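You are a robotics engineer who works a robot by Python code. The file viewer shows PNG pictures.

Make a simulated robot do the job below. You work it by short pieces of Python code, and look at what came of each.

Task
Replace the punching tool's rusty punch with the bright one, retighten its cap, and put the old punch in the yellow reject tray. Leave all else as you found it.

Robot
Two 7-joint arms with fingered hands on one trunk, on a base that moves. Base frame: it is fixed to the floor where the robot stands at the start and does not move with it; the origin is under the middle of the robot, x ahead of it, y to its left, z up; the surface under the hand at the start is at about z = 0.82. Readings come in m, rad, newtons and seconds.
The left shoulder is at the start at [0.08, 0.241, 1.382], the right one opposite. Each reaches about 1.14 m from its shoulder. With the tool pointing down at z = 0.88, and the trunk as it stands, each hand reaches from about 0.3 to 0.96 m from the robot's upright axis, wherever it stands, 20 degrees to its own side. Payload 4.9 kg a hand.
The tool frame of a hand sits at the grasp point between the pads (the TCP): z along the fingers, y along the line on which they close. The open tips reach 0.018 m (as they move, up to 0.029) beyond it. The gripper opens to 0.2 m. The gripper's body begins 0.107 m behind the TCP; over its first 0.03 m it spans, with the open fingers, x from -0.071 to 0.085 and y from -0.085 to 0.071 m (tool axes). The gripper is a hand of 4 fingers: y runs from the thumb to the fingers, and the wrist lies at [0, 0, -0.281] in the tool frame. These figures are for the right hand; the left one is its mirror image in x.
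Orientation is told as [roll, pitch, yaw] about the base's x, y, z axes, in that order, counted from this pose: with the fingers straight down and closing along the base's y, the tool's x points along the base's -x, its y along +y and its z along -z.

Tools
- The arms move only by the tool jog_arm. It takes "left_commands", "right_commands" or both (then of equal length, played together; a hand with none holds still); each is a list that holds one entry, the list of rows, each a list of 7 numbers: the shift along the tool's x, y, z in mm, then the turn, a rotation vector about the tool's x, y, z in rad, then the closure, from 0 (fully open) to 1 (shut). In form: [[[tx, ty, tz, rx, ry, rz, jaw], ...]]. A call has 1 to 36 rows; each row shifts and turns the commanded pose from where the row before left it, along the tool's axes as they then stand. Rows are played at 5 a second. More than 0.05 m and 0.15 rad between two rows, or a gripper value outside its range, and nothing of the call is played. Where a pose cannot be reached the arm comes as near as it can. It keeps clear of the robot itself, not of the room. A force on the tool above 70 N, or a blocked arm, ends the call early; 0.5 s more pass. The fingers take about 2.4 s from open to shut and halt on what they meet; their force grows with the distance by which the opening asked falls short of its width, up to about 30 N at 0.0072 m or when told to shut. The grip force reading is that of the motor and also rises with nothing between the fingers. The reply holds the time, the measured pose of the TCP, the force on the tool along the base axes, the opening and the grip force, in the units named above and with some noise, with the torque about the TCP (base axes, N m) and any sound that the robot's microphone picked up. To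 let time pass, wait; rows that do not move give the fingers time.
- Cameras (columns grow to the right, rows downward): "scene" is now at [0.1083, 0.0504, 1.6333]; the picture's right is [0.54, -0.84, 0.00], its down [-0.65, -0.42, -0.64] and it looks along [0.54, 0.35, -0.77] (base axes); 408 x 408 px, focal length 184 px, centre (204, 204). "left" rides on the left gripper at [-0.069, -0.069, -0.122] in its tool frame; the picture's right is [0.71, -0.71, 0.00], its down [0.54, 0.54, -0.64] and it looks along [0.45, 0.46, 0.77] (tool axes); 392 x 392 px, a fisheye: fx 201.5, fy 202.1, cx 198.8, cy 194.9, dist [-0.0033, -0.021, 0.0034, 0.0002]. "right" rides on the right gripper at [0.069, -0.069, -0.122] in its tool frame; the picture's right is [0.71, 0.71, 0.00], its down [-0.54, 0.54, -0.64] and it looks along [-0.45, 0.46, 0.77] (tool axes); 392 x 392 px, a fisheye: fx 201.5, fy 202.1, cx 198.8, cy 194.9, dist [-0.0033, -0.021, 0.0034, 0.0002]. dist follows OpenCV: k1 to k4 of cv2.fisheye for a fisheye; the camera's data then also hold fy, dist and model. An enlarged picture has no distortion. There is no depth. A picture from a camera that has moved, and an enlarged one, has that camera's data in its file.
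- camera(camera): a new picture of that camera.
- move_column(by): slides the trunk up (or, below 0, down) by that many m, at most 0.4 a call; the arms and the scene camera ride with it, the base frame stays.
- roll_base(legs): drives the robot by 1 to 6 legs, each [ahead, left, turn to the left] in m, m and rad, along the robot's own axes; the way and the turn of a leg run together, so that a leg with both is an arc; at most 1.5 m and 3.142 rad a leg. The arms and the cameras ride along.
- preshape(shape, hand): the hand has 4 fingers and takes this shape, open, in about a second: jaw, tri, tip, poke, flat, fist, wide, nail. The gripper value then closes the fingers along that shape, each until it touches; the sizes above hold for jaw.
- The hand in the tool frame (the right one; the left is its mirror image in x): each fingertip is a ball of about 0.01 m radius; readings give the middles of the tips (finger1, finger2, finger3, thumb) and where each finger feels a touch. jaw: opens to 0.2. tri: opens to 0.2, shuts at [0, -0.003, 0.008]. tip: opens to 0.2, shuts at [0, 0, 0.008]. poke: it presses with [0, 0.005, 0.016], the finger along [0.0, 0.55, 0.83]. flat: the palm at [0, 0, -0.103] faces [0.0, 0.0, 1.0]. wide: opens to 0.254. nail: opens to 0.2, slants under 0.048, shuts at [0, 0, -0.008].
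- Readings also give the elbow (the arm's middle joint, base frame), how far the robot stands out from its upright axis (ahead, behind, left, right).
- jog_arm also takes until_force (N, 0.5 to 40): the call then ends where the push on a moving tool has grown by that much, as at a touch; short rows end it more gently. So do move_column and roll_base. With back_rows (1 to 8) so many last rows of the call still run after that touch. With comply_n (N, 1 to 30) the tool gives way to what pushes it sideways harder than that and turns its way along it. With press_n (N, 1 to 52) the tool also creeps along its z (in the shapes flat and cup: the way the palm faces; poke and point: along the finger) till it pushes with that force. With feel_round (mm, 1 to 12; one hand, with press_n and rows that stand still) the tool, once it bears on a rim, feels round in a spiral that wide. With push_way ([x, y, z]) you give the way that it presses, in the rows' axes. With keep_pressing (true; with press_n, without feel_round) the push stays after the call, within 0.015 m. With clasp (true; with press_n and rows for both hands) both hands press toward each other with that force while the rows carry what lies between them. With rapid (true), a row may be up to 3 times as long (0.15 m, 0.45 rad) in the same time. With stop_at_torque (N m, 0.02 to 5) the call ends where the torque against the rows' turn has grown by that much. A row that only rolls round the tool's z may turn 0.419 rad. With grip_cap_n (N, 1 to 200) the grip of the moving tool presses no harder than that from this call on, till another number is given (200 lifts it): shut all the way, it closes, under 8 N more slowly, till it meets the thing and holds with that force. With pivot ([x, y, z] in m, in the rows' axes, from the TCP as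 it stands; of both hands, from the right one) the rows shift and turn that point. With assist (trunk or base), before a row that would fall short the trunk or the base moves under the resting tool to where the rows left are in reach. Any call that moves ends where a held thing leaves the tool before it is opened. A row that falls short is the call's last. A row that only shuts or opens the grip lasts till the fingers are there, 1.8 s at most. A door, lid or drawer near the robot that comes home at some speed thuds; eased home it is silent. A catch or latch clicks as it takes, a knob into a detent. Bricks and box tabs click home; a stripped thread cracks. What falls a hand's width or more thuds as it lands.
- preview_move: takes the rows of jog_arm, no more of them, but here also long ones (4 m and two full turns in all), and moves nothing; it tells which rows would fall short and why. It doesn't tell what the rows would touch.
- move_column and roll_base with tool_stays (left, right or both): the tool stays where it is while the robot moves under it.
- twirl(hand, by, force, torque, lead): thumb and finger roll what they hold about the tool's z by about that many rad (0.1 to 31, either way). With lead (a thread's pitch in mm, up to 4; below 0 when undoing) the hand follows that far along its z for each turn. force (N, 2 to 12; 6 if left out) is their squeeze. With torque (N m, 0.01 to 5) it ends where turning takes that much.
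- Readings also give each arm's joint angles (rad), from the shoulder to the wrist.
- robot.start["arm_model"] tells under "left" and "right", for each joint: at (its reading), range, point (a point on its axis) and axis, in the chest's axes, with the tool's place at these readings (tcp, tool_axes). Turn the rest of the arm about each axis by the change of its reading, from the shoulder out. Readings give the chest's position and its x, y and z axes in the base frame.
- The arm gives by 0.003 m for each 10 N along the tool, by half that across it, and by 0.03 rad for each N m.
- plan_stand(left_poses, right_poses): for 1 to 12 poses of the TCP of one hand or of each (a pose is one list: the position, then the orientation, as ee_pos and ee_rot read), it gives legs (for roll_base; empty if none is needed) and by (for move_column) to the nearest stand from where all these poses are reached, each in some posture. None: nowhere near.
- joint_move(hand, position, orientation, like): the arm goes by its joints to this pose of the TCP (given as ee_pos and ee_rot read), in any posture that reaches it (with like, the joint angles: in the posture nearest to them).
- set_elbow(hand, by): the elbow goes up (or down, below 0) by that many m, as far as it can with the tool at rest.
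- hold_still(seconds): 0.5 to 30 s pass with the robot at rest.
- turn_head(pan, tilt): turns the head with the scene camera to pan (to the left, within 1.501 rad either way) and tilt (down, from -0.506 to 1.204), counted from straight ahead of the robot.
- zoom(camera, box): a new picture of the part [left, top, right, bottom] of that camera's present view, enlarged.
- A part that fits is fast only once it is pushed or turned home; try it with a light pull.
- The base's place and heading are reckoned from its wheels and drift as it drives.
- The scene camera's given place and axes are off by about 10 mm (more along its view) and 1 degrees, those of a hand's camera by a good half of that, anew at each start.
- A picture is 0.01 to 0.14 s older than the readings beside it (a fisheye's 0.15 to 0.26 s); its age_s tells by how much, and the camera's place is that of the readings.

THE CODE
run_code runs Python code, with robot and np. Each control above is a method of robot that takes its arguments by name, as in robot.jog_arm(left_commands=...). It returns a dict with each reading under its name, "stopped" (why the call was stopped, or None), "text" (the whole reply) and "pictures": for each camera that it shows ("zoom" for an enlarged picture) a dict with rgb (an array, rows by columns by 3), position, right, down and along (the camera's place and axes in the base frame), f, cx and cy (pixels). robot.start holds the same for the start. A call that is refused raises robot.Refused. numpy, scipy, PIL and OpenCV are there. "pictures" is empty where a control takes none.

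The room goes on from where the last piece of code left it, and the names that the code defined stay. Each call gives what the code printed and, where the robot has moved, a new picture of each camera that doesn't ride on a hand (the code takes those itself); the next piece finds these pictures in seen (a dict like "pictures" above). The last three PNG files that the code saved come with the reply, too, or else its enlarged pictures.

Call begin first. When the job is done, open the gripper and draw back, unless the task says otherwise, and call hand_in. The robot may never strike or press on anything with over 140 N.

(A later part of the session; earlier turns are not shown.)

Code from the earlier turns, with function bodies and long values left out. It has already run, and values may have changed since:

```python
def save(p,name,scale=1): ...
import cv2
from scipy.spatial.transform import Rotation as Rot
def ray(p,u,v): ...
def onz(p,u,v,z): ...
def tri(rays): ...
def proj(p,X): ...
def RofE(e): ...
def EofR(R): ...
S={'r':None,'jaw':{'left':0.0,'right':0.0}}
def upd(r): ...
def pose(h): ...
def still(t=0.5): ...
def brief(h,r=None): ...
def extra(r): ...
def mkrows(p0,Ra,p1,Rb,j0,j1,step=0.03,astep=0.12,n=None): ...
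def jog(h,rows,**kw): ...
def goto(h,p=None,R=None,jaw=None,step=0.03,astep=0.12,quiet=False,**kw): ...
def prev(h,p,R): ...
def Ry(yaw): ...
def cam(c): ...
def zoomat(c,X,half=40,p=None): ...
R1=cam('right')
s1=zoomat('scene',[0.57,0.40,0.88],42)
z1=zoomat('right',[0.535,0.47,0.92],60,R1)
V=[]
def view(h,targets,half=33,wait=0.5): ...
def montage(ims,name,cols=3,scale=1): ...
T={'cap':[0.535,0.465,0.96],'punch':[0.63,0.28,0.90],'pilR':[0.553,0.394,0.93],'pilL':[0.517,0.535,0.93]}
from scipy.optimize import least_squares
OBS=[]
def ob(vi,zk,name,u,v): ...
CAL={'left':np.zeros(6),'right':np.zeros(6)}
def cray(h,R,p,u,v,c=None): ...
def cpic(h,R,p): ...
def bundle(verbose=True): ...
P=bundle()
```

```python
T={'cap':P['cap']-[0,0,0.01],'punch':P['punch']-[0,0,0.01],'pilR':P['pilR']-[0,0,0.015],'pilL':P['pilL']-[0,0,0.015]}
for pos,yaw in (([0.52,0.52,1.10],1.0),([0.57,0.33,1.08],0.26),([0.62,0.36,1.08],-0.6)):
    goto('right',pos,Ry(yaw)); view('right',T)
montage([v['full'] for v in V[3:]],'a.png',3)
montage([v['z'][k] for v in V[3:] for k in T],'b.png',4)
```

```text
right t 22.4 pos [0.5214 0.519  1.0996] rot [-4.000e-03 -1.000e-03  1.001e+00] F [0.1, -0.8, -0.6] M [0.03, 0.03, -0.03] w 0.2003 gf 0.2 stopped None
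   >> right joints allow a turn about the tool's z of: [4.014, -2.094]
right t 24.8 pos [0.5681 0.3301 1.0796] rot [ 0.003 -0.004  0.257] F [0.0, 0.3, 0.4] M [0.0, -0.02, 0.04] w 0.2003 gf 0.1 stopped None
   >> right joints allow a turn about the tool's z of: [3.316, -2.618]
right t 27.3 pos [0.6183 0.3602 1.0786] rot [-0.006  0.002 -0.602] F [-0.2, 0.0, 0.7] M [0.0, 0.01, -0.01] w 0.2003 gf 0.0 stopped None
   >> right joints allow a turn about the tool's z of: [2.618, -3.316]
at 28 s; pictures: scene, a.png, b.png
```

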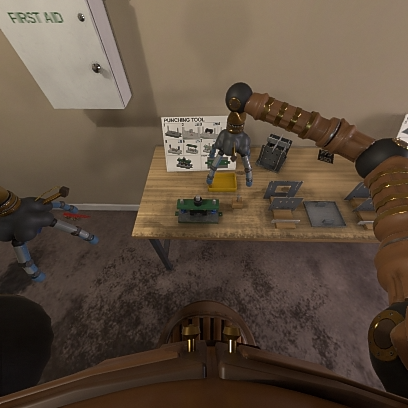

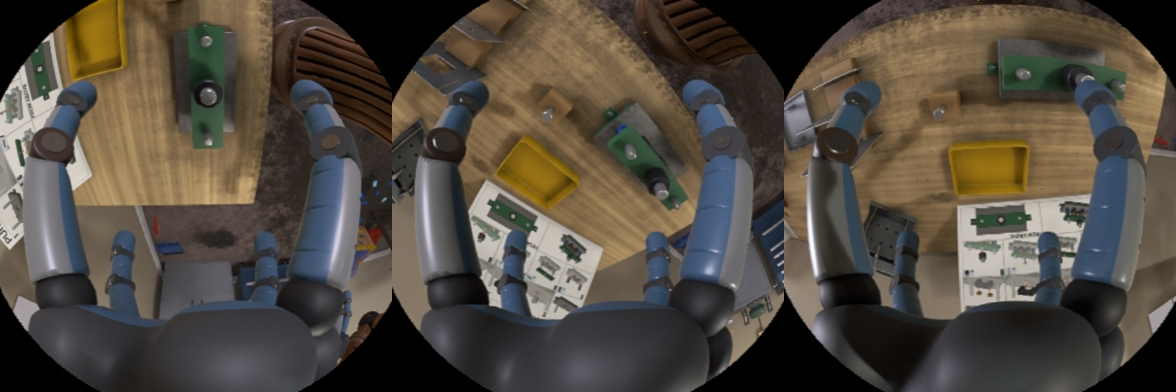

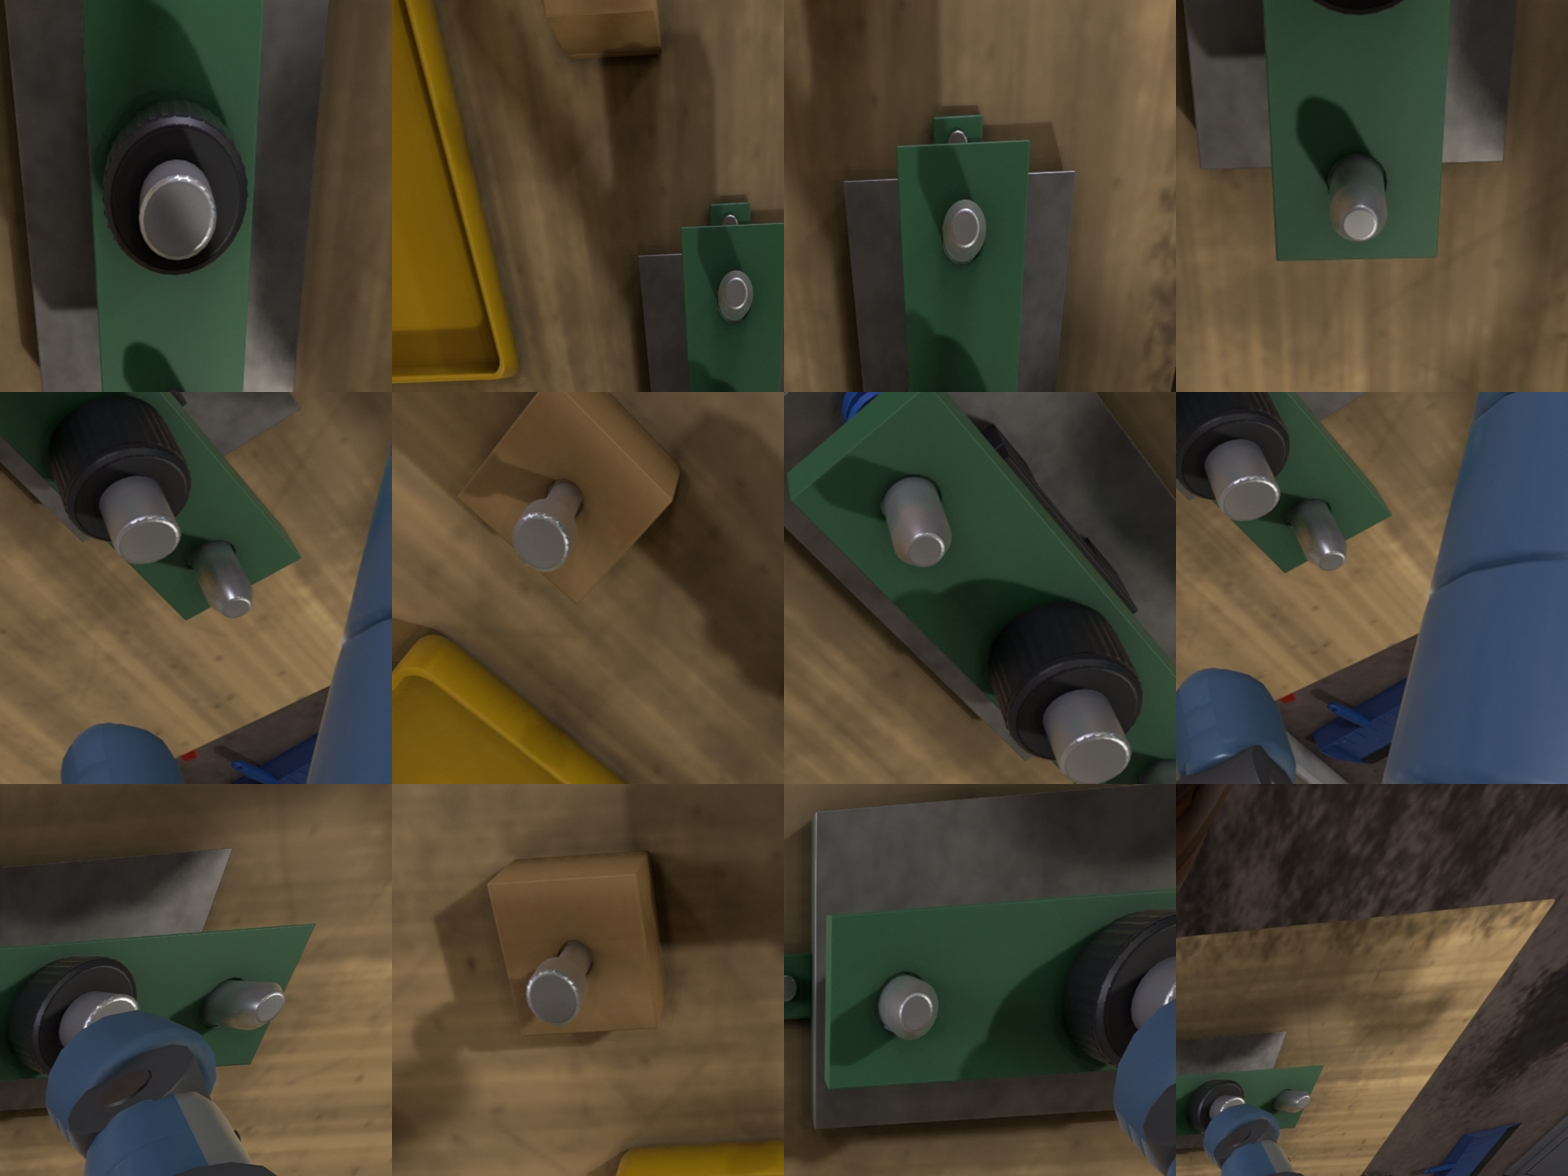

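```python
def obm(vi,row,keys,items,W=392):
    # items in montage coordinates
    for n,x,y in items:
        c=int(x//W); ob(vi,keys[c],n,x-c*W,y-row*W)
K4=['cap','punch','pilR','pilL']
obm(3,0,K4,[('cap',177.5,216),('pilR',965,228),('BR',898,146),('FR',1029,141),('pilL',1359,224),('BL',1277,261),('FL',1438,258),('baseBR',844,183),('baseFR',1075,171),('baseBL',1200,168),('baseFL',1504,161)])
obm(4,1,K4,[('cap',148,540),('pilL',237,607),('BL',187,619),('FL',299,558),('punch',541,542),('pilR',928,549),('BR',790,499),('blkBR',458,496),('blkBL',579,602),('blkFL',672,498)])
obm(5,2,K4,[('pilL',271,1006),('FL',314,925),('BL',250,1064),('baseFL',231,849),('punch',553,997),('blkFR',487,885),('blkFL',638,872),('blkBL',656,1027),('blkBR',522,1035),('pilR',917,1011),('FR',832,916),('BR',830,1088),('baseFR',817,813),('baseBR',815,1129)])
obm(0,0,K4,[('baseBR',921,212),('baseBL',1300,213),('baseFL',1545,29),('blkFR',676,188),('blkFL',755,259),('blkBL',716,339)])
obm(1,1,K4,[('baseBR',1054,589),('blkBR',545,493),('blkBL',722,497)][:1])
obm(2,2,K4,[('baseBR',884,838),('baseFR',1074,1069),('baseBL',1259,880)])
P=bundle()
```

```text
cal {'left': array([0., 0., 0., 0., 0., 0.]), 'right': array([ 0.0029, -0.0012, -0.0087, -0.0096, -0.0013, -0.0111])} [0.005  0.005  0.005  0.008  0.008  0.008  0.0006 0.0005 0.0048 0.0014
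 0.0016 0.0011]
BL [0.5132 0.5767 0.9257] sd [0.0003 0.0005 0.0048] res mm [0.44, 1.2, 0.41, 0.88, 0.88, 0.37]
BR [0.5639 0.3838 0.9239] sd [0.0002 0.0002 0.0048] res mm [0.5, 1.31, 1.42, 1.03, 1.38, 0.61]
FL [0.4658 0.5634 0.9269] sd [0.0003 0.0005 0.0048] res mm [0.83, 0.27, 0.9, 1.03, 0.84, 0.39]
FR [0.516  0.3715 0.9258] sd [0.0002 0.0003 0.0048] res mm [0.78, 1.27, 0.96, 0.32, 0.63]
baseBL [0.5415 0.5819 0.856 ] sd [0.0003 0.001  0.0051] res mm [0.49, 0.22, 0.33]
baseBR [0.5921 0.3919 0.8537] sd [0.0003 0.0002 0.0049] res mm [0.96, 0.32, 0.3, 1.4, 0.11]
baseFL [0.4383 0.5516 0.8634] sd [0.0006 0.0013 0.0054] res mm [0.59, 0.84, 0.73]
baseFR [0.487  0.3641 0.8569] sd [0.0005 0.0003 0.0051] res mm [0.55, 0.16, 0.42]
blkBL [0.6423 0.3262 0.8599] sd [0.0008 0.0003 0.0052] res mm [0.49, 0.52, 0.54]
blkBR [0.6549 0.2775 0.8605] sd [0.001  0.0004 0.0053] res mm [0.02, 0.02]
blkFL [0.5916 0.312  0.865 ] sd [0.0005 0.0003 0.0052] res mm [1.03, 2.34, 2.8]
blkFR [0.6071 0.2648 0.8599] sd [0.0026 0.0021 0.0101] res mm [0.29, 0.29]
boltR [0.5424 0.3655 0.8393] sd [0.0004 0.0004 0.0052] res mm [0.34, 0.34]
cap [0.5151 0.4738 0.9782] sd [0.0003 0.0003 0.0048] res mm [0.77, 0.11, 1.77, 0.81, 0.99]
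pilL [0.4955 0.5467 0.9534] sd [0.0003 0.0005 0.0048] res mm [0.27, 0.36, 1.32, 0.73, 0.53, 0.86]
pilR [0.5335 0.4013 0.9526] sd [0.0002 0.0002 0.0048] res mm [0.56, 0.8, 1.84, 0.43, 0.97, 0.57]
punch [0.6237 0.2953 0.9076] sd [0.0004 0.0003 0.0048] res mm [0.15, 1.27, 0.68, 0.79, 0.68]
at 28 s; pictures: none, as the robot has not moved
```

```python
def circ(v,zk,pts,z):
    p=cpic(v['h'],v['R'],v['z'][zk]); return np.array([onz(p,u,w,z) for u,w in pts])
a=circ(V[3],'cap',[(104,196),(246,196)],0.958); print('cap dia',np.linalg.norm(a[0]-a[1]))
a=circ(V[3],'cap',[(138,214),(217,214)],0.977); print('shank dia',np.linalg.norm(a[0]-a[1]))
a=circ(V[5],'punch',[(526-392,997-784),(581-392,997-784)],0.907); print('head dia',np.linalg.norm(a[0]-a[1]))
goto('right',[0.56,0.10,1.12],Ry(0.26))
for yaw in (-1.5,0.26,1.5): prev('left',[0.515,0.474,1.09],Ry(yaw))
```

```text
cap dia 0.03909284645686918
shank dia 0.020470766089329653
head dia 0.01720233057555154
right t 30.2 pos [0.5609 0.0975 1.1201] rot [-0.001  0.001  0.261] F [0.0, 0.5, -0.4] M [-0.01, 0.0, 0.0] w 0.2003 gf 0.0 stopped None
   >> right joints allow a turn about the tool's z of: [3.665, -2.269]
left hand would fall short: row 5, 6, 7, 8, 9, 10, 11, 12, 13 (row 5: joint 1, 2, 6 at its end (1 is at the shoulder); short by 0.005 m and 0.017 rad; another posture of the arm reaches the last pose; with assist the robot looks for a place from which the rows are in reach)
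left fingertips at the last pose, as now bent (base frame): [[0.521, 0.362, 1.083], [0.623, 0.479, 1.083], [0.505, 0.581, 1.083], [0.403, 0.464, 1.083]]
left hand would fall short: row 5, 6, 7, 8, 9, 10, 11, 12 (row 5: joint 1, 2, 6 at its end (1 is at the shoulder); short by 0.021 m and 0.0 rad; another posture of the arm reaches the last pose; with assist the robot looks for a place from which the rows are in reach)
left fingertips at the last pose, as now bent (base frame): [[0.62, 0.5, 1.083], [0.485, 0.578, 1.083], [0.407, 0.443, 1.083], [0.542, 0.365, 1.083]]
left hand would fall short: row 5, 6, 7, 8, 9, 10, 11, 12 (row 5: joint 2, 6, 7 at its end (1 is at the shoulder); short by 0.045 m and 0.105 rad; another posture of the arm reaches the last pose; with assist the robot looks for a place from which the rows are in reach)
left fingertips at the last pose, as now bent (base frame): [[0.521, 0.581, 1.083], [0.403, 0.479, 1.083], [0.505, 0.362, 1.083], [0.623, 0.464, 1.083]]
at 30 s; pictures: scene
```

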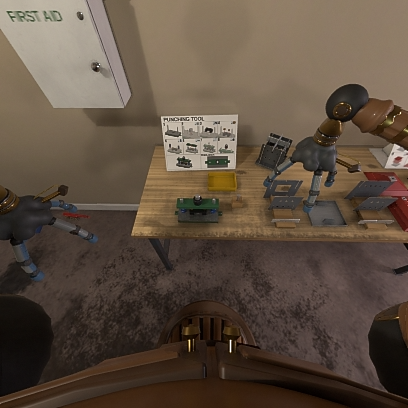

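```python
AM=robot.start['arm_model']
def fk(h,q,r=None):
    r=r or S['r']; m=AM[h]; Rm=np.eye(3); t=np.zeros(3); pts=[]
    for i in range(7):
        a=np.array(m['axis'][i]);a/=np.linalg.norm(a);pt=np.array(m['point'][i])
        pts.append(Rm@pt+t)
        Q=Rot.from_rotvec(a*(q[i]-m['at'][i])).as_matrix()
        t=Rm@(pt-Q@pt)+t; Rm=Rm@Q
    C=np.array(r['chest axes']).T; c=np.array(r['chest position'])
    return C@(Rm@np.array(m['tcp'])+t)+c, C@Rm@np.array(m['tool_axes']).T, [C@x+c for x in pts]
for h in ('left','right'):
    p,R,pts=fk(h,S['r'][h+'_joint angles']); print(h,S['r'][h+'_joint angles'],p.round(3),EofR(R).round(3),pose(h)[0])
for q in ([0.227,1.239,-1.183,1.833,1.319,-2.012,-0.087],[0.227,1.239,1.183,1.833,-1.319,-2.012,0.087]):
    p,R,pts=fk('left',q); print(p.round(3),EofR(R).round(3),pts[3].round(3))
```

```text
left [-1.318, -1.161, 1.768, 2.494, 1.466, -2.011, 2.176] [0.141 0.811 1.101] [-0.     0.001  0.259] [0.1447 0.8161 1.0995]
right [1.169, 1.484, -1.461, 2.121, 1.553, -1.709, -0.627] [0.557 0.095 1.121] [ 0.002 -0.001  0.262] [0.5609 0.0975 1.1201]
[0.505 0.345 1.136] [ 1.00e-03  4.00e-03 -2.88e+00] [0.338 0.686 1.25 ]
[0.114 1.084 1.138] [ 0.004 -0.004  0.713] [0.302 0.754 1.25 ]
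at 30 s; pictures: none, as the robot has not moved
```

```python
r=upd(robot.joint_move(hand='left',position=[0.36,0.62,1.12],orientation=[0,0,-2.88],like=[0.6,1.239,-1.183,1.9,1.319,-1.9,-0.087]))
brief('left');extra(r);print(r['left_joint angles'],r['left_elbow'])
prev('left',[0.515,0.474,1.08],Ry(-2.88))
```

```text
Traceback (most recent call last):
  File "code14", line 2, in <module>
    r=upd(robot.joint_move(hand='left',position=[0.36,0.62,1.12],orientation=[0,0,-2.88],like=[0.6,1.239,-1.183,1.9,1.319,-1.9,-0.087]))
          ~~~~~~~~~~~~~~~~^^^^^^^^^^^^^^^^^^^^^^^^^^^^^^^^^^^^^^^^^^^^^^^^^^^^^^^^^^^^^^^^^^^^^^^^^^^^^^^^^^^^^^^^^^^^^^^^^^^^^^^^^^^^^
Refused: it found no way there; nothing moved
at 30 s; pictures: scene
```

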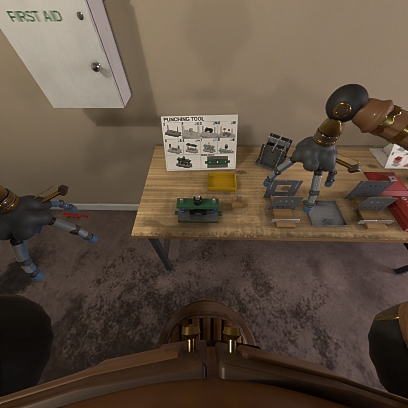

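```python
r=upd(robot.move_column(by=0.2)); brief('left'); brief('right')
H=0.266; B=np.array([-0.0752,0.2674,0]); RB=Rot.from_euler('z',H).as_matrix()
def rb(a,l,z): return B+RB@np.array([a,l,z])
tgt=rb(0.42,0.42,1.10)
prev('left',tgt,Ry(0.26))
goto('left',tgt,Ry(0.26)); print(S['r']['left_joint angles'],S['r']['left_elbow'])
```

```text
left t 33.1 pos [0.1446 0.8161 1.2995] rot [-0.001  0.     0.26 ] F [-0.1, 0.3, -0.8] M [0.0, 0.02, 0.01] w 0.1998 gf 0.1 stopped None
right t 33.1 pos [0.5621 0.0992 1.3193] rot [-0.002  0.001  0.26 ] F [0.8, 0.1, 0.4] M [0.04, 0.03, -0.02] w 0.2003 gf 0.0 stopped None
every row is in reach
left fingertips at the last pose, as now bent (base frame): [[0.324, 0.809, 1.092], [0.189, 0.887, 1.092], [0.111, 0.752, 1.092], [0.246, 0.674, 1.092]]
left t 36.0 pos [0.2176 0.7827 1.0999] rot [-0.001  0.     0.26 ] F [-0.3, 0.1, 1.0] M [0.01, -0.02, -0.02] w 0.1998 gf 0.1 stopped None
   >> left joints allow a turn about the tool's z of: [5.236, -1.047]
[-1.353, -0.96, 1.292, 2.304, 0.939, -1.787, 2.105] [-0.1873, 0.8602, 1.3159]
at 36 s; pictures: scene
```

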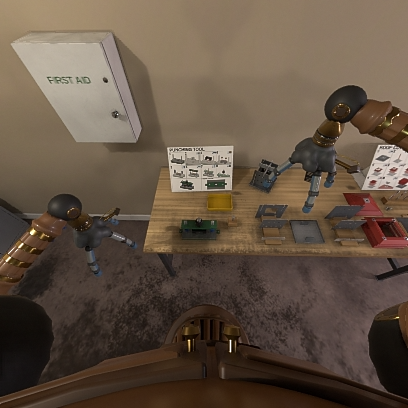

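```python
ok=False
for pos,yaw,like in ((rb(0.50,0.30,1.12),-2.0,[0.6,1.0,-1.0,1.9,1.0,-1.7,0.0]),(rb(0.50,0.30,1.12),-1.0,[0.6,1.0,-1.0,1.9,1.0,-1.7,1.5]),(rb(0.50,0.30,1.12),0.26,[0.6,1.0,-1.0,1.9,1.0,-1.7,2.5]),(rb(0.50,0.30,1.12),0.26,[0.6,1.0,-1.0,1.9,1.0,-1.7,-2.5])):
    try:
        r=upd(robot.joint_move(hand='left',position=list(map(float,pos)),orientation=[0,0,yaw],like=like)); ok=True; break
    except robot.Refused as e: print(yaw,e)
if ok: brief('left');extra(r);print(r['left_joint angles'],r['left_elbow'])
```

```text
left t 47.7 pos [0.3282 0.6883 1.1204] rot [ 0.003 -0.002 -1.996] F [0.2, -0.9, -0.1] M [0.0, 0.0, -0.01] w 0.1998 gf 0.0 stopped None
[1.302, 1.176, -1.824, 2.238, 1.105, -1.62, 0.29] [-0.014, 0.931, 1.3994]
at 48 s; pictures: scene
```

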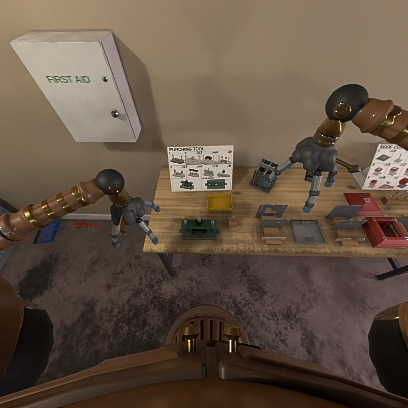

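```python
r=upd(robot.move_column(by=-0.13,tool_stays='left')); brief('left'); brief('right')
T={'cap':P['cap']-[0,0,0.005],'punch':P['punch'],'pilR':P['pilR']-[0,0,0.015],'pilL':P['pilL']-[0,0,0.015]}
n0=len(V)
for pos,yaw in (([0.47,0.52,1.10],-2.0),([0.56,0.40,1.08],-2.88),([0.53,0.45,1.08],-4.5)):
    goto('left',pos,Ry(yaw)); view('left',T); print(S['r']['left_joint angles'])
montage([v['full'] for v in V[n0:]],'a.png',3)
montage([v['z'][k] for v in V[n0:] for k in T],'b.png',4)
```

```text
left t 50.3 pos [0.3284 0.6879 1.1214] rot [ 0.003 -0.002 -1.996] F [-0.1, -0.5, -0.5] M [-0.03, -0.01, -0.05] w 0.1998 gf 0.1 stopped None
right t 50.3 pos [0.5599 0.0985 1.1904] rot [-0.002  0.001  0.26 ] F [0.0, 0.1, -0.7] M [0.03, 0.05, 0.0] w 0.2003 gf 0.0 stopped None
left t 52.8 pos [0.4692 0.5204 1.0979] rot [-1.000e-03  4.000e-03 -2.002e+00] F [0.0, -0.4, -0.1] M [0.0, 0.01, 0.02] w 0.1998 gf 0.0 stopped None
   >> left joints allow a turn about the tool's z of: [3.491, -2.443]
[0.707, 1.325, -1.562, 2.03, 1.346, -1.688, 0.618]
left t 55.5 pos [0.56   0.3976 1.0811] rot [ 5.000e-03 -2.000e-03 -2.885e+00] F [0.0, -0.3, 0.0] M [0.05, -0.02, 0.02] w 0.1998 gf 0.0 stopped None
   >> left joints allow a turn about the tool's z of: [2.793, -3.316]
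[0.363, 1.367, -1.574, 1.703, 1.367, -1.588, -0.236]
left t 59.3 pos [0.5312 0.4514 1.0787] rot [ 0.007 -0.006  1.782] F [0.0, -0.2, -1.0] M [0.0, 0.01, -0.01] w 0.1998 gf 0.1 stopped None
   >> left joints allow a turn about the tool's z of: [1.047, -5.061]
[0.489, 1.445, -1.669, 1.815, 1.424, -1.51, -1.848]
at 60 s; pictures: scene, a.png, b.png
```

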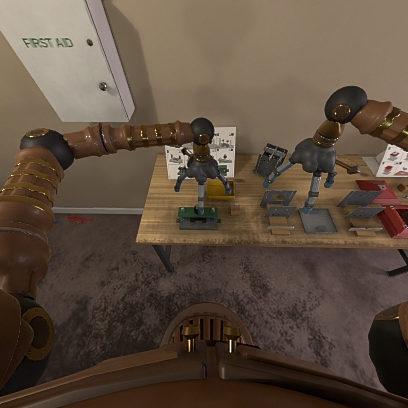

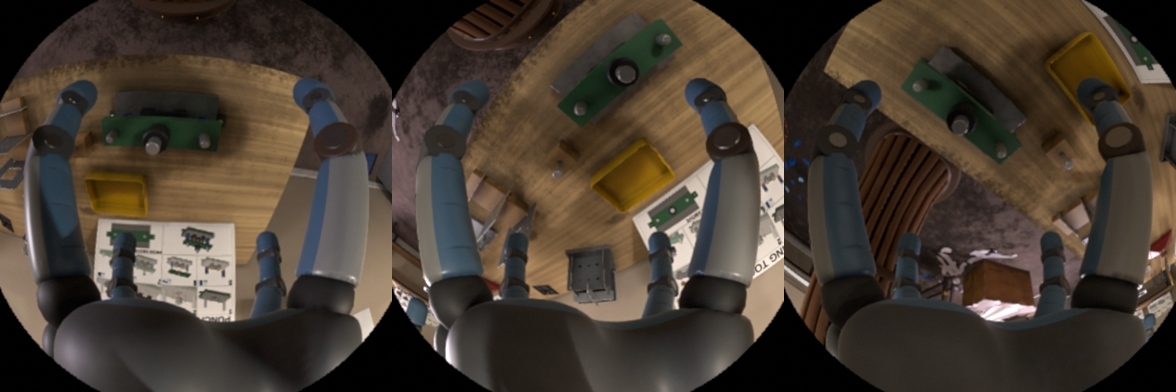

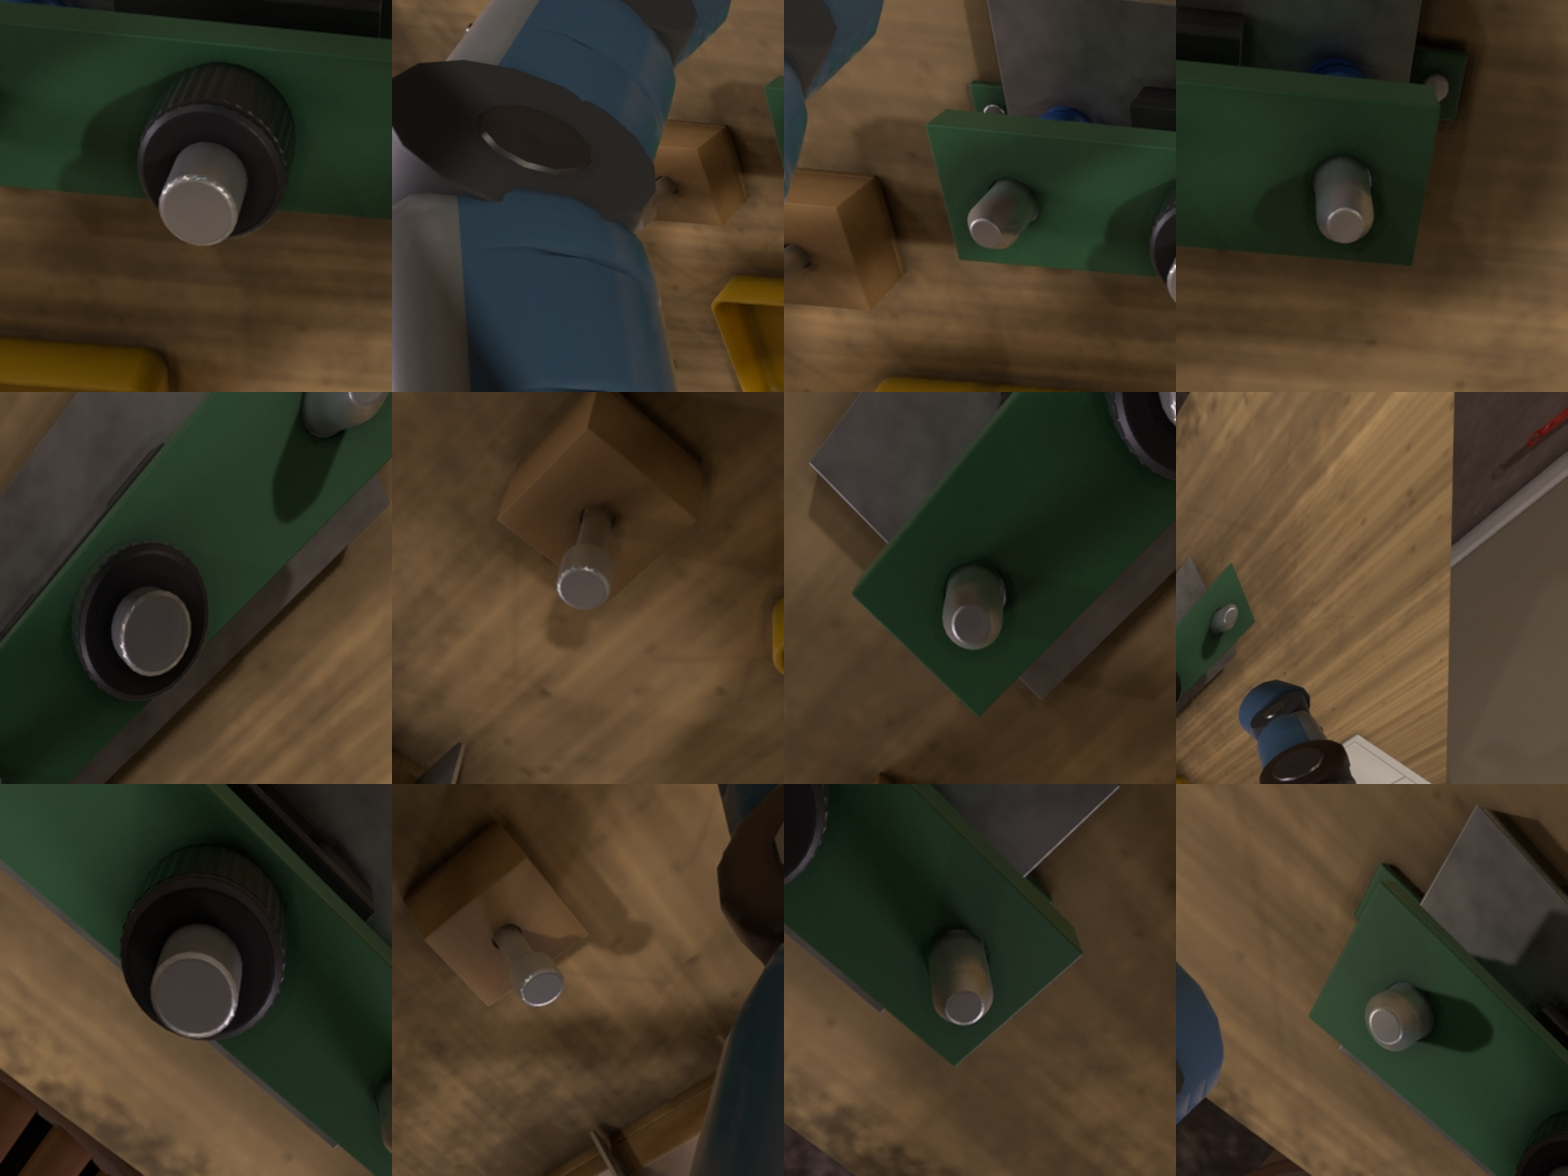

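```python
obm(6,0,K4,[('cap',198,210),('pilR',986,233),('FR',929,126),('BR',960,260),('pilL',1345,224),('BL',1412,265),('FL',1438,108),('blkFL',836,208),('blkBL',865,309)])
obm(7,1,K4,[('cap',153,633),('punch',583,588),('pilR',971,627),('FR',853,593),('BR',980,715),('baseFR',810,465),('baseBR',1044,700),('blkFR',498,519),('blkFL',589,430),('blkBL',696,521)])
obm(8,2,K4,[('cap',194,994),('punch',541,988),('pilR',964,1007),('BR',1081,955),('FR',956,1065),('pilL',1385,1024),('FL',1310,1016),('BL',1381,879),('baseBL',1476,807),('blkFL',426,940),('blkFR',489,1006),('blkBR',587,936)])
P=bundle()
```

```text
cal {'left': array([ 0.0029,  0.0015, -0.0041,  0.0171, -0.003 , -0.0026]), 'right': array([ 0.0028, -0.0005, -0.0047, -0.0069, -0.0017, -0.0108])} [0.0006 0.0007 0.0034 0.0021 0.0019 0.0012 0.0005 0.0004 0.0034 0.0013
 0.0015 0.0009]
BL [0.5136 0.5765 0.9212] sd [0.0002 0.0003 0.0035] res mm [0.37, 1.07, 1.09, 0.63, 0.97, 0.43, 1.32, 1.03]
BR [0.5641 0.3838 0.9203] sd [0.0002 0.0002 0.0034] res mm [0.47, 0.99, 1.71, 0.91, 1.62, 0.66, 0.2, 0.6, 0.27]
FL [0.4662 0.5634 0.9223] sd [0.0002 0.0003 0.0035] res mm [0.78, 0.06, 1.42, 1.17, 0.94, 0.52, 1.1, 1.08]
FR [0.5164 0.3716 0.9209] sd [0.0002 0.0002 0.0034] res mm [0.77, 0.69, 1.58, 0.48, 0.89, 0.66, 0.66, 1.15]
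baseBL [0.5419 0.5839 0.8484] sd [0.0003 0.0006 0.0037] res mm [0.96, 0.41, 0.8, 0.86]
baseBR [0.5924 0.3919 0.8496] sd [0.0003 0.0002 0.0035] res mm [0.85, 0.62, 0.4, 0.87, 0.42, 0.71]
baseFL [0.4384 0.552  0.8579] sd [0.0006 0.0013 0.0042] res mm [0.6, 0.87, 0.81]
baseFR [0.4873 0.3641 0.8528] sd [0.0003 0.0003 0.0037] res mm [0.54, 0.3, 0.65, 0.28]
blkBL [0.6397 0.3253 0.8634] sd [0.0005 0.0003 0.0035] res mm [1.12, 0.57, 1.75, 1.34, 0.61]
blkBR [0.6535 0.2774 0.8606] sd [0.0005 0.0004 0.0035] res mm [0.44, 0.59, 0.24]
blkFL [0.5933 0.312  0.8601] sd [0.0003 0.0003 0.0035] res mm [0.28, 2.16, 3.64, 0.64, 1.62, 1.36]
blkFR [0.6063 0.2652 0.8601] sd [0.0005 0.0006 0.0036] res mm [0.29, 0.65, 0.56, 0.54]
boltR [0.5427 0.3656 0.8352] sd [0.0004 0.0004 0.0039] res mm [0.61, 0.61]
cap [0.5153 0.4736 0.9741] sd [0.0002 0.0002 0.0034] res mm [0.75, 0.14, 2.16, 0.43, 1.08, 0.32, 1.15, 0.3]
pilL [0.4959 0.5462 0.9495] sd [0.0002 0.0003 0.0034] res mm [0.19, 0.08, 1.77, 0.28, 0.79, 0.88, 1.24, 0.65]
pilR [0.5339 0.4012 0.9489] sd [0.0002 0.0002 0.0034] res mm [0.29, 0.4, 2.24, 0.03, 1.21, 0.78, 0.26, 1.82, 0.49]
punch [0.6238 0.2953 0.9036] sd [0.0003 0.0003 0.0034] res mm [0.33, 1.0, 0.89, 0.8, 0.64, 0.41, 0.41]
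at 60 s; pictures: none, as the robot has not moved
```

```python
CAP=np.array([0.5152,0.4738])
goto('left',[*CAP,1.04],Ry(-4.5))
for j in (0.5,0.7,0.8,0.9,1.0):
    r=jog('left',[[0,0,0,0,0,0,j]]); r=still(0.5)
    print(j,r['left_grip_width'],r['left_grip_force'],r['left_fingertips'])
L=cam('left'); save(L,'a.png',2)
save(zoomat('scene',[*CAP,1.0],34),'b.png',2)
```

```text
left t 60.6 pos [0.5161 0.4718 1.0396] rot [-0.004  0.003  1.785] F [0.1, -0.6, -0.1] M [-0.02, 0.01, -0.01] w 0.1998 gf 0.0 stopped None
   >> left joints allow a turn about the tool's z of: [1.047, -5.061]
0.5 0.0993 0.0 [[-0.0592, -0.0001, 0.0084], [-0.0008, 0.0588, 0.0074], [0.0586, 0.0003, 0.0075], [-0.0003, -0.0589, 0.008]]
0.7 0.0594 0.0 [[-0.0392, 0.0, 0.0083], [-0.0005, 0.0386, 0.008], [0.0392, 0.0002, 0.0083], [0.0003, -0.0399, 0.0076]]
0.8 0.0398 0.1 [[-0.0294, -0.0003, 0.0078], [0.0004, 0.0293, 0.0084], [0.0289, 0.0002, 0.0081], [0.0001, -0.03, 0.0083]]
0.9 0.0202 0.0 [[-0.0197, 0.0006, 0.0082], [-0.0003, 0.0206, 0.0075], [0.0196, -0.0001, 0.0081], [-0.0003, -0.02, 0.0081]]
1.0 0.0001 30.0 [[-0.01, 0.0013, 0.0084], [0.0007, 0.0086, 0.0095], [0.0101, 0.0014, 0.0092], [0.0, -0.0081, 0.0076]]
at 71 s; pictures: scene, a.png, b.png
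```

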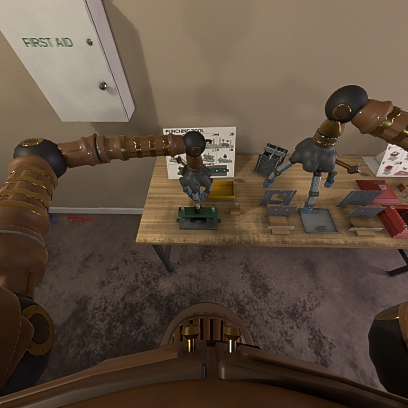

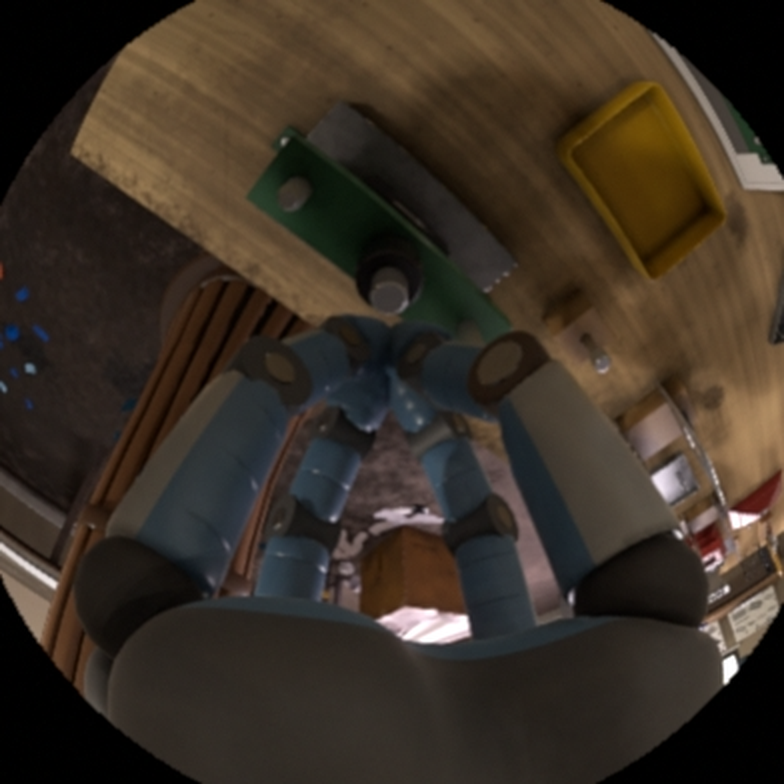

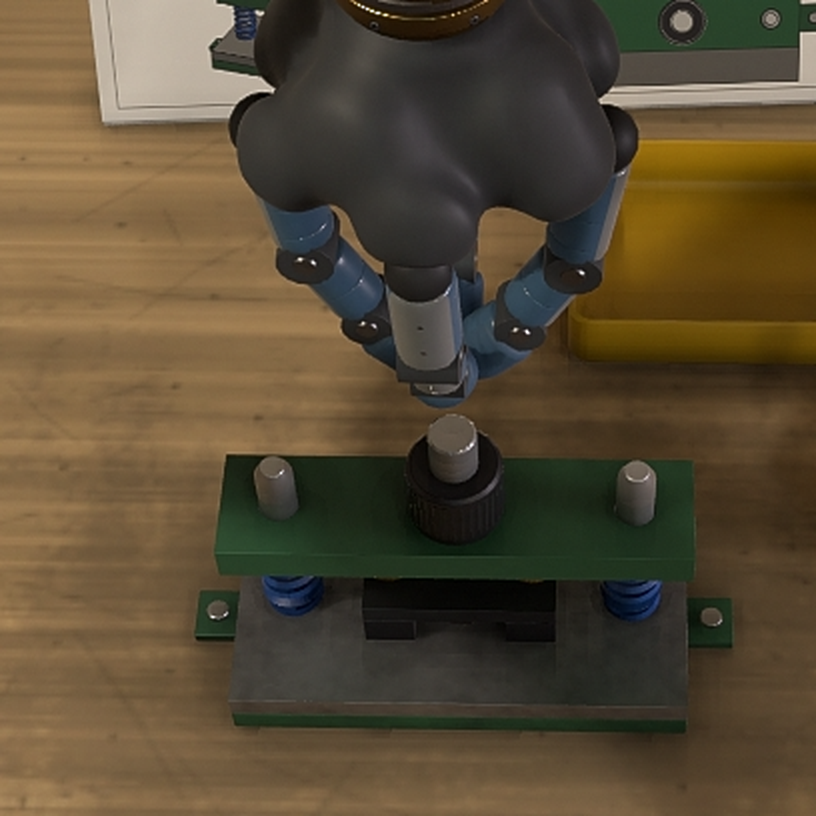

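```python
def mpose(h,n=3):
    ps=[];Rs=[];Fs=[];Ms=[]
    for i in range(n):
        r=still(0.5); p,R=pose(h); ps.append(p);Rs.append(R);Fs.append(r[h+'_contact_force']);Ms.append(r[h+'_moment'])
    return np.mean(ps,0),Rot.from_matrix(np.array(Rs)).mean().as_matrix(),np.mean(Fs,0),np.mean(Ms,0),np.std(ps,0)
def fine(h,p,R,it=2,tol=0.0004,n=2):
    p=np.array(p,float)
    for i in range(it+1):
        p0,Ra,F,M,sd=mpose(h,n)
        e=np.linalg.norm(p-p0); ea=np.linalg.norm(Rot.from_matrix(Ra.T@R).as_rotvec())
        if (e<tol and ea<0.003) or i==it: break
        jog(h,mkrows(p0,Ra,p,R,0,S['jaw'][h]))
    print(h,'fine: err mm',np.round((p0-p)*1000,2),'ang',round(ea,4),'F',F.round(2),'M',M.round(3))
    return p0,Ra
jog('left',[[0,0,0,0,0,0,0.8]])
print(mpose('left',6))
Rl=Ry(-4.5)
tp=np.array([*CAP,1.005])-Rl@np.array([0,0.0295,0])
goto('left',tp,Rl); fine('left',tp,Rl)
r=jog('left',[[0,0,1.0,0,0,0,0.8]]*22,until_force=2.0); brief('left'); extra(r)
print(mpose('left',2)); print(S['r']['left_fingertips'])
save(zoomat('scene',[*CAP,0.96],34),'b.png',2)
goto('left',tp,Rl)
```

```text
(array([0.5166, 0.4715, 1.0391]), array([[ 2.12569262e-01, -9.77137311e-01,  4.12114112e-03],
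       [-9.77145490e-01, -2.12571576e-01, -1.26862793e-04],
       [ 9.99999833e-04, -3.99998733e-03, -9.99991500e-01]]), array([ 0.25      , -0.03333333,  0.05      ]), array([-0.01      , -0.01333333,  0.01      ]), array([0.00000000e+00, 0.00000000e+00, 2.22044605e-16]))
left t 76.1 pos [0.5405 0.4818 1.0057] rot [-1.000e-03 -1.000e-03  1.778e+00] F [-0.4, -1.2, 0.1] M [0.0, 0.01, 0.0] w 0.0403 gf 0.0 stopped None
   >> left joints allow a turn about the tool's z of: [1.047, -5.236]
left fine: err mm [-0.04 -0.57 -0.7 ] ang 0.0028 F [-0.35  0.   -0.3 ] M [ 0.035 -0.025  0.   ]
left t 83.7 pos [0.5463 0.4804 0.9907] rot [0.    0.    1.786] F [0.2, -0.4, 0.3] M [0.0, 0.0, 0.0] w 0.0403 gf 0.0 stopped stopped in row 15 (left hand): the force on the tool changed by as much as was asked; the commanded pose now lies on the row's line, as far along as the tool got
   >> left joints allow a turn about the tool's z of: [1.047, -5.236]
   >> stopped in row 15 (left hand): the force on the tool changed by as much as was asked; the commanded pose now lies on the row's line, as far along as the tool got
(array([0.5462 , 0.4804 , 0.99085]), array([[ 0.21354641, -0.97693292,  0.        ],
       [-0.97693292, -0.21354641,  0.        ],
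       [-0.        ,  0.        , -1.        ]]), array([0.25, 0.  , 0.1 ]), array([0.015, 0.01 , 0.015]), array([0.e+00, 0.e+00, 5.e-05]))
[[-0.0285, 0.0002, 0.0078], [-0.0007, 0.0306, 0.0082], [0.0288, 0.0002, 0.0076], [0.0009, -0.0301, 0.0084]]
left t 85.3 pos [0.5416 0.48   1.0044] rot [-1.000e-03  0.000e+00  1.786e+00] F [0.0, -0.3, 0.2] M [-0.01, 0.0, -0.01] w 0.0403 gf 0.0 stopped None
   >> left joints allow a turn about the tool's z of: [1.047, -5.236]
at 85 s; pictures: scene, b.png
```

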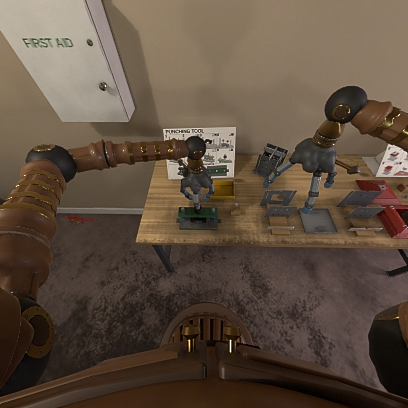

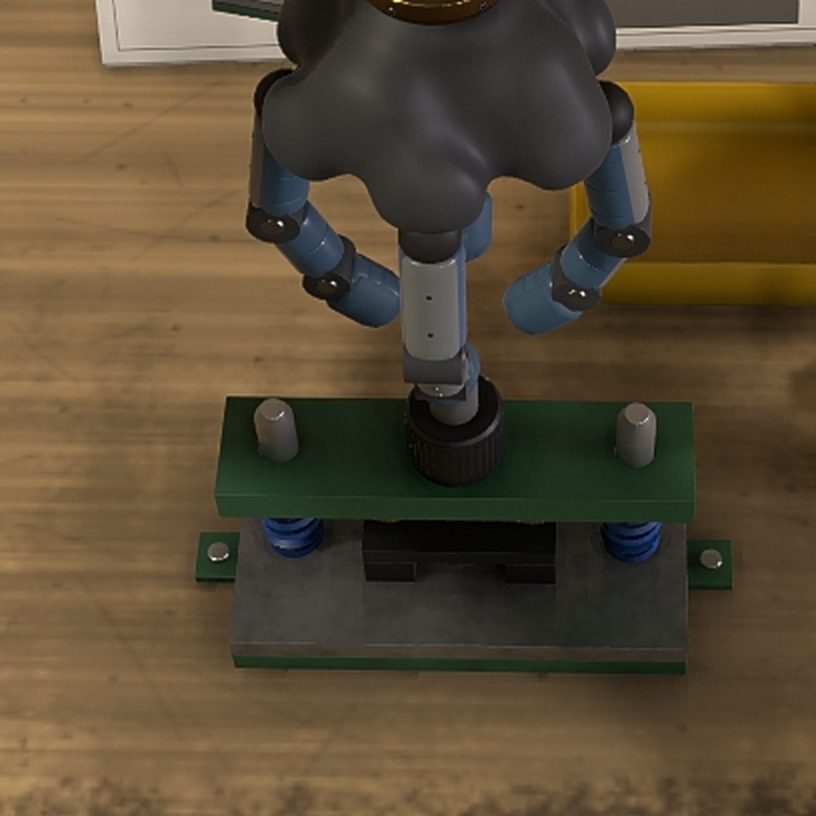

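```python
def overlay(v,zk,circles,scale=2,pic=None):
    p=cpic(v['h'],v['R'],pic or v['z'][zk]); im=cv2.resize(np.asarray(p['rgb']).astype(np.uint8),None,fx=scale,fy=scale,interpolation=cv2.INTER_CUBIC)
    im=np.clip(255*(im/255.)**0.7,0,255).astype(np.uint8)
    for (c,z,rad,col) in circles:
        for a in np.linspace(0,2*np.pi,48,endpoint=False):
            u=proj(p,[c[0]+rad*np.cos(a),c[1]+rad*np.sin(a),z]); cv2.circle(im,(int(round((u[0]+.5)*scale-.5)),int(round((u[1]+.5)*scale-.5))),1,col,-1)
    return im
NP=P['punch'][:2]
cc=[(CAP,0.974,0.010,(255,0,0)),(CAP,0.954,0.010,(255,255,0)),(CAP,0.954,0.0195,(255,0,0)),(CAP,0.922,0.0195,(0,255,255))]
pc=[(NP,0.9036,0.0085,(255,0,0)),(NP,0.8916,0.0085,(255,255,0)),(NP,0.860,0.005,(0,255,255))]
montage([overlay(V[4],'pilR',cc),overlay(V[6],'cap',cc),overlay(V[1],'punch',pc),overlay(V[7],'punch',pc)],'a.png',2)
save(zoomat('scene',[*NP,0.88],20),'b.png',2)
```

```text
at 85 s; pictures: a.png, b.png
```

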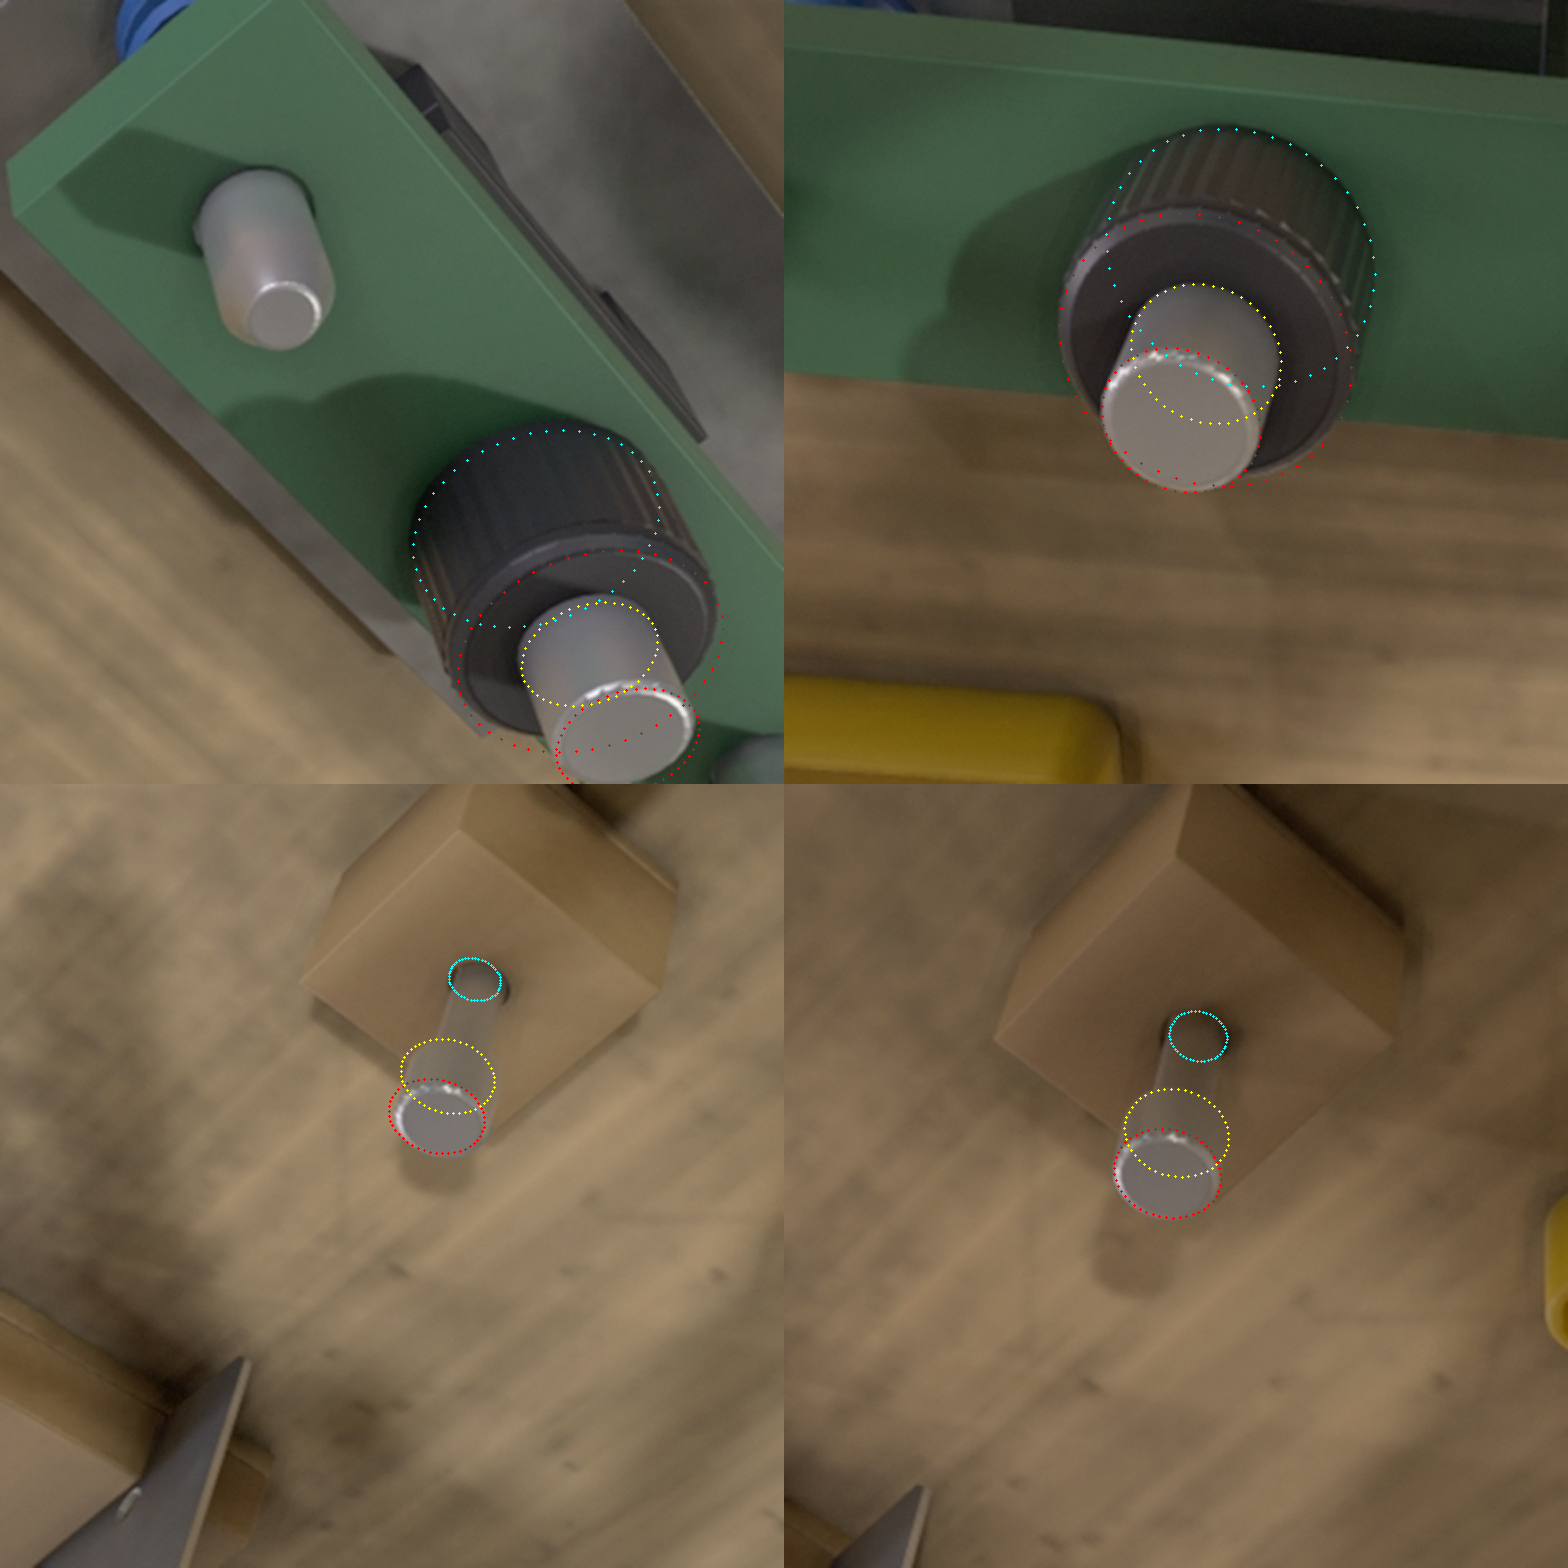

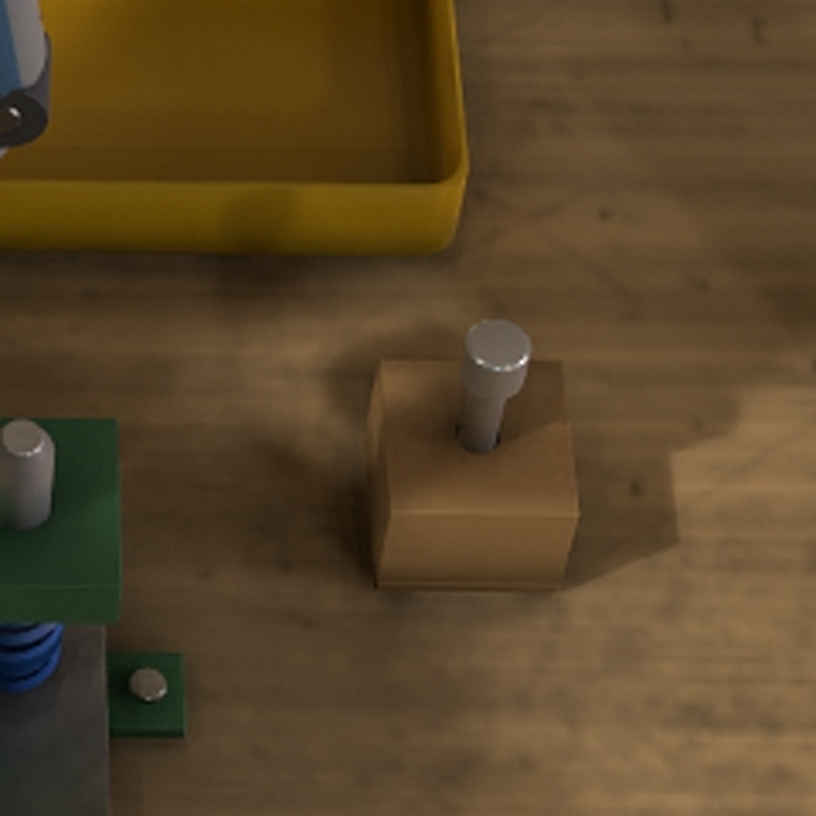

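```python
Y0=-5.242
goto('left',[*CAP,1.005],Ry(Y0),jaw=0.72)
goto('left',[*CAP,0.975],Ry(Y0),step=0.01,until_force=5)
fine('left',[*CAP,0.975],Ry(Y0))
goto('left',[*CAP,0.948],Ry(Y0),step=0.005,until_force=4)
fine('left',[*CAP,0.948],Ry(Y0))
L=cam('left'); save(L,'a.png',2)
save(zoomat('scene',[*CAP,0.95],34),'b.png',2)
```

```text
left t 87.1 pos [0.5174 0.4732 1.0046] rot [-0.005 -0.002  1.037] F [0.2, 1.4, 0.2] M [0.02, -0.01, 0.05] w 0.0568 gf 0.1 stopped None
   >> left joints allow a turn about the tool's z of: [0.349, -5.934]
left t 88.7 pos [0.5141 0.474  0.9766] rot [0.006 0.004 1.041] F [1.2, 0.4, 0.5] M [0.03, 0.01, -0.01] w 0.0568 gf 0.2 stopped None
   >> left joints allow a turn about the tool's z of: [0.349, -5.934]
left fine: err mm [ 0.2   0.15 -0.3 ] ang 0.0055 F [-0.1  -0.75  0.05] M [-0.015 -0.005  0.005]
left t 94.4 pos [0.5176 0.4737 0.9476] rot [ 0.002 -0.004  1.04 ] F [0.3, 0.2, 0.4] M [-0.01, 0.02, -0.03] w 0.0568 gf 0.1 stopped None
   >> left joints allow a turn about the tool's z of: [0.349, -6.109]
left fine: err mm [ 0.15 -0.25 -0.15] ang 0.0109 F [ 0.05  0.1  -0.2 ] M [ 0.     0.005 -0.01 ]
at 98 s; pictures: scene, a.png, b.png
```

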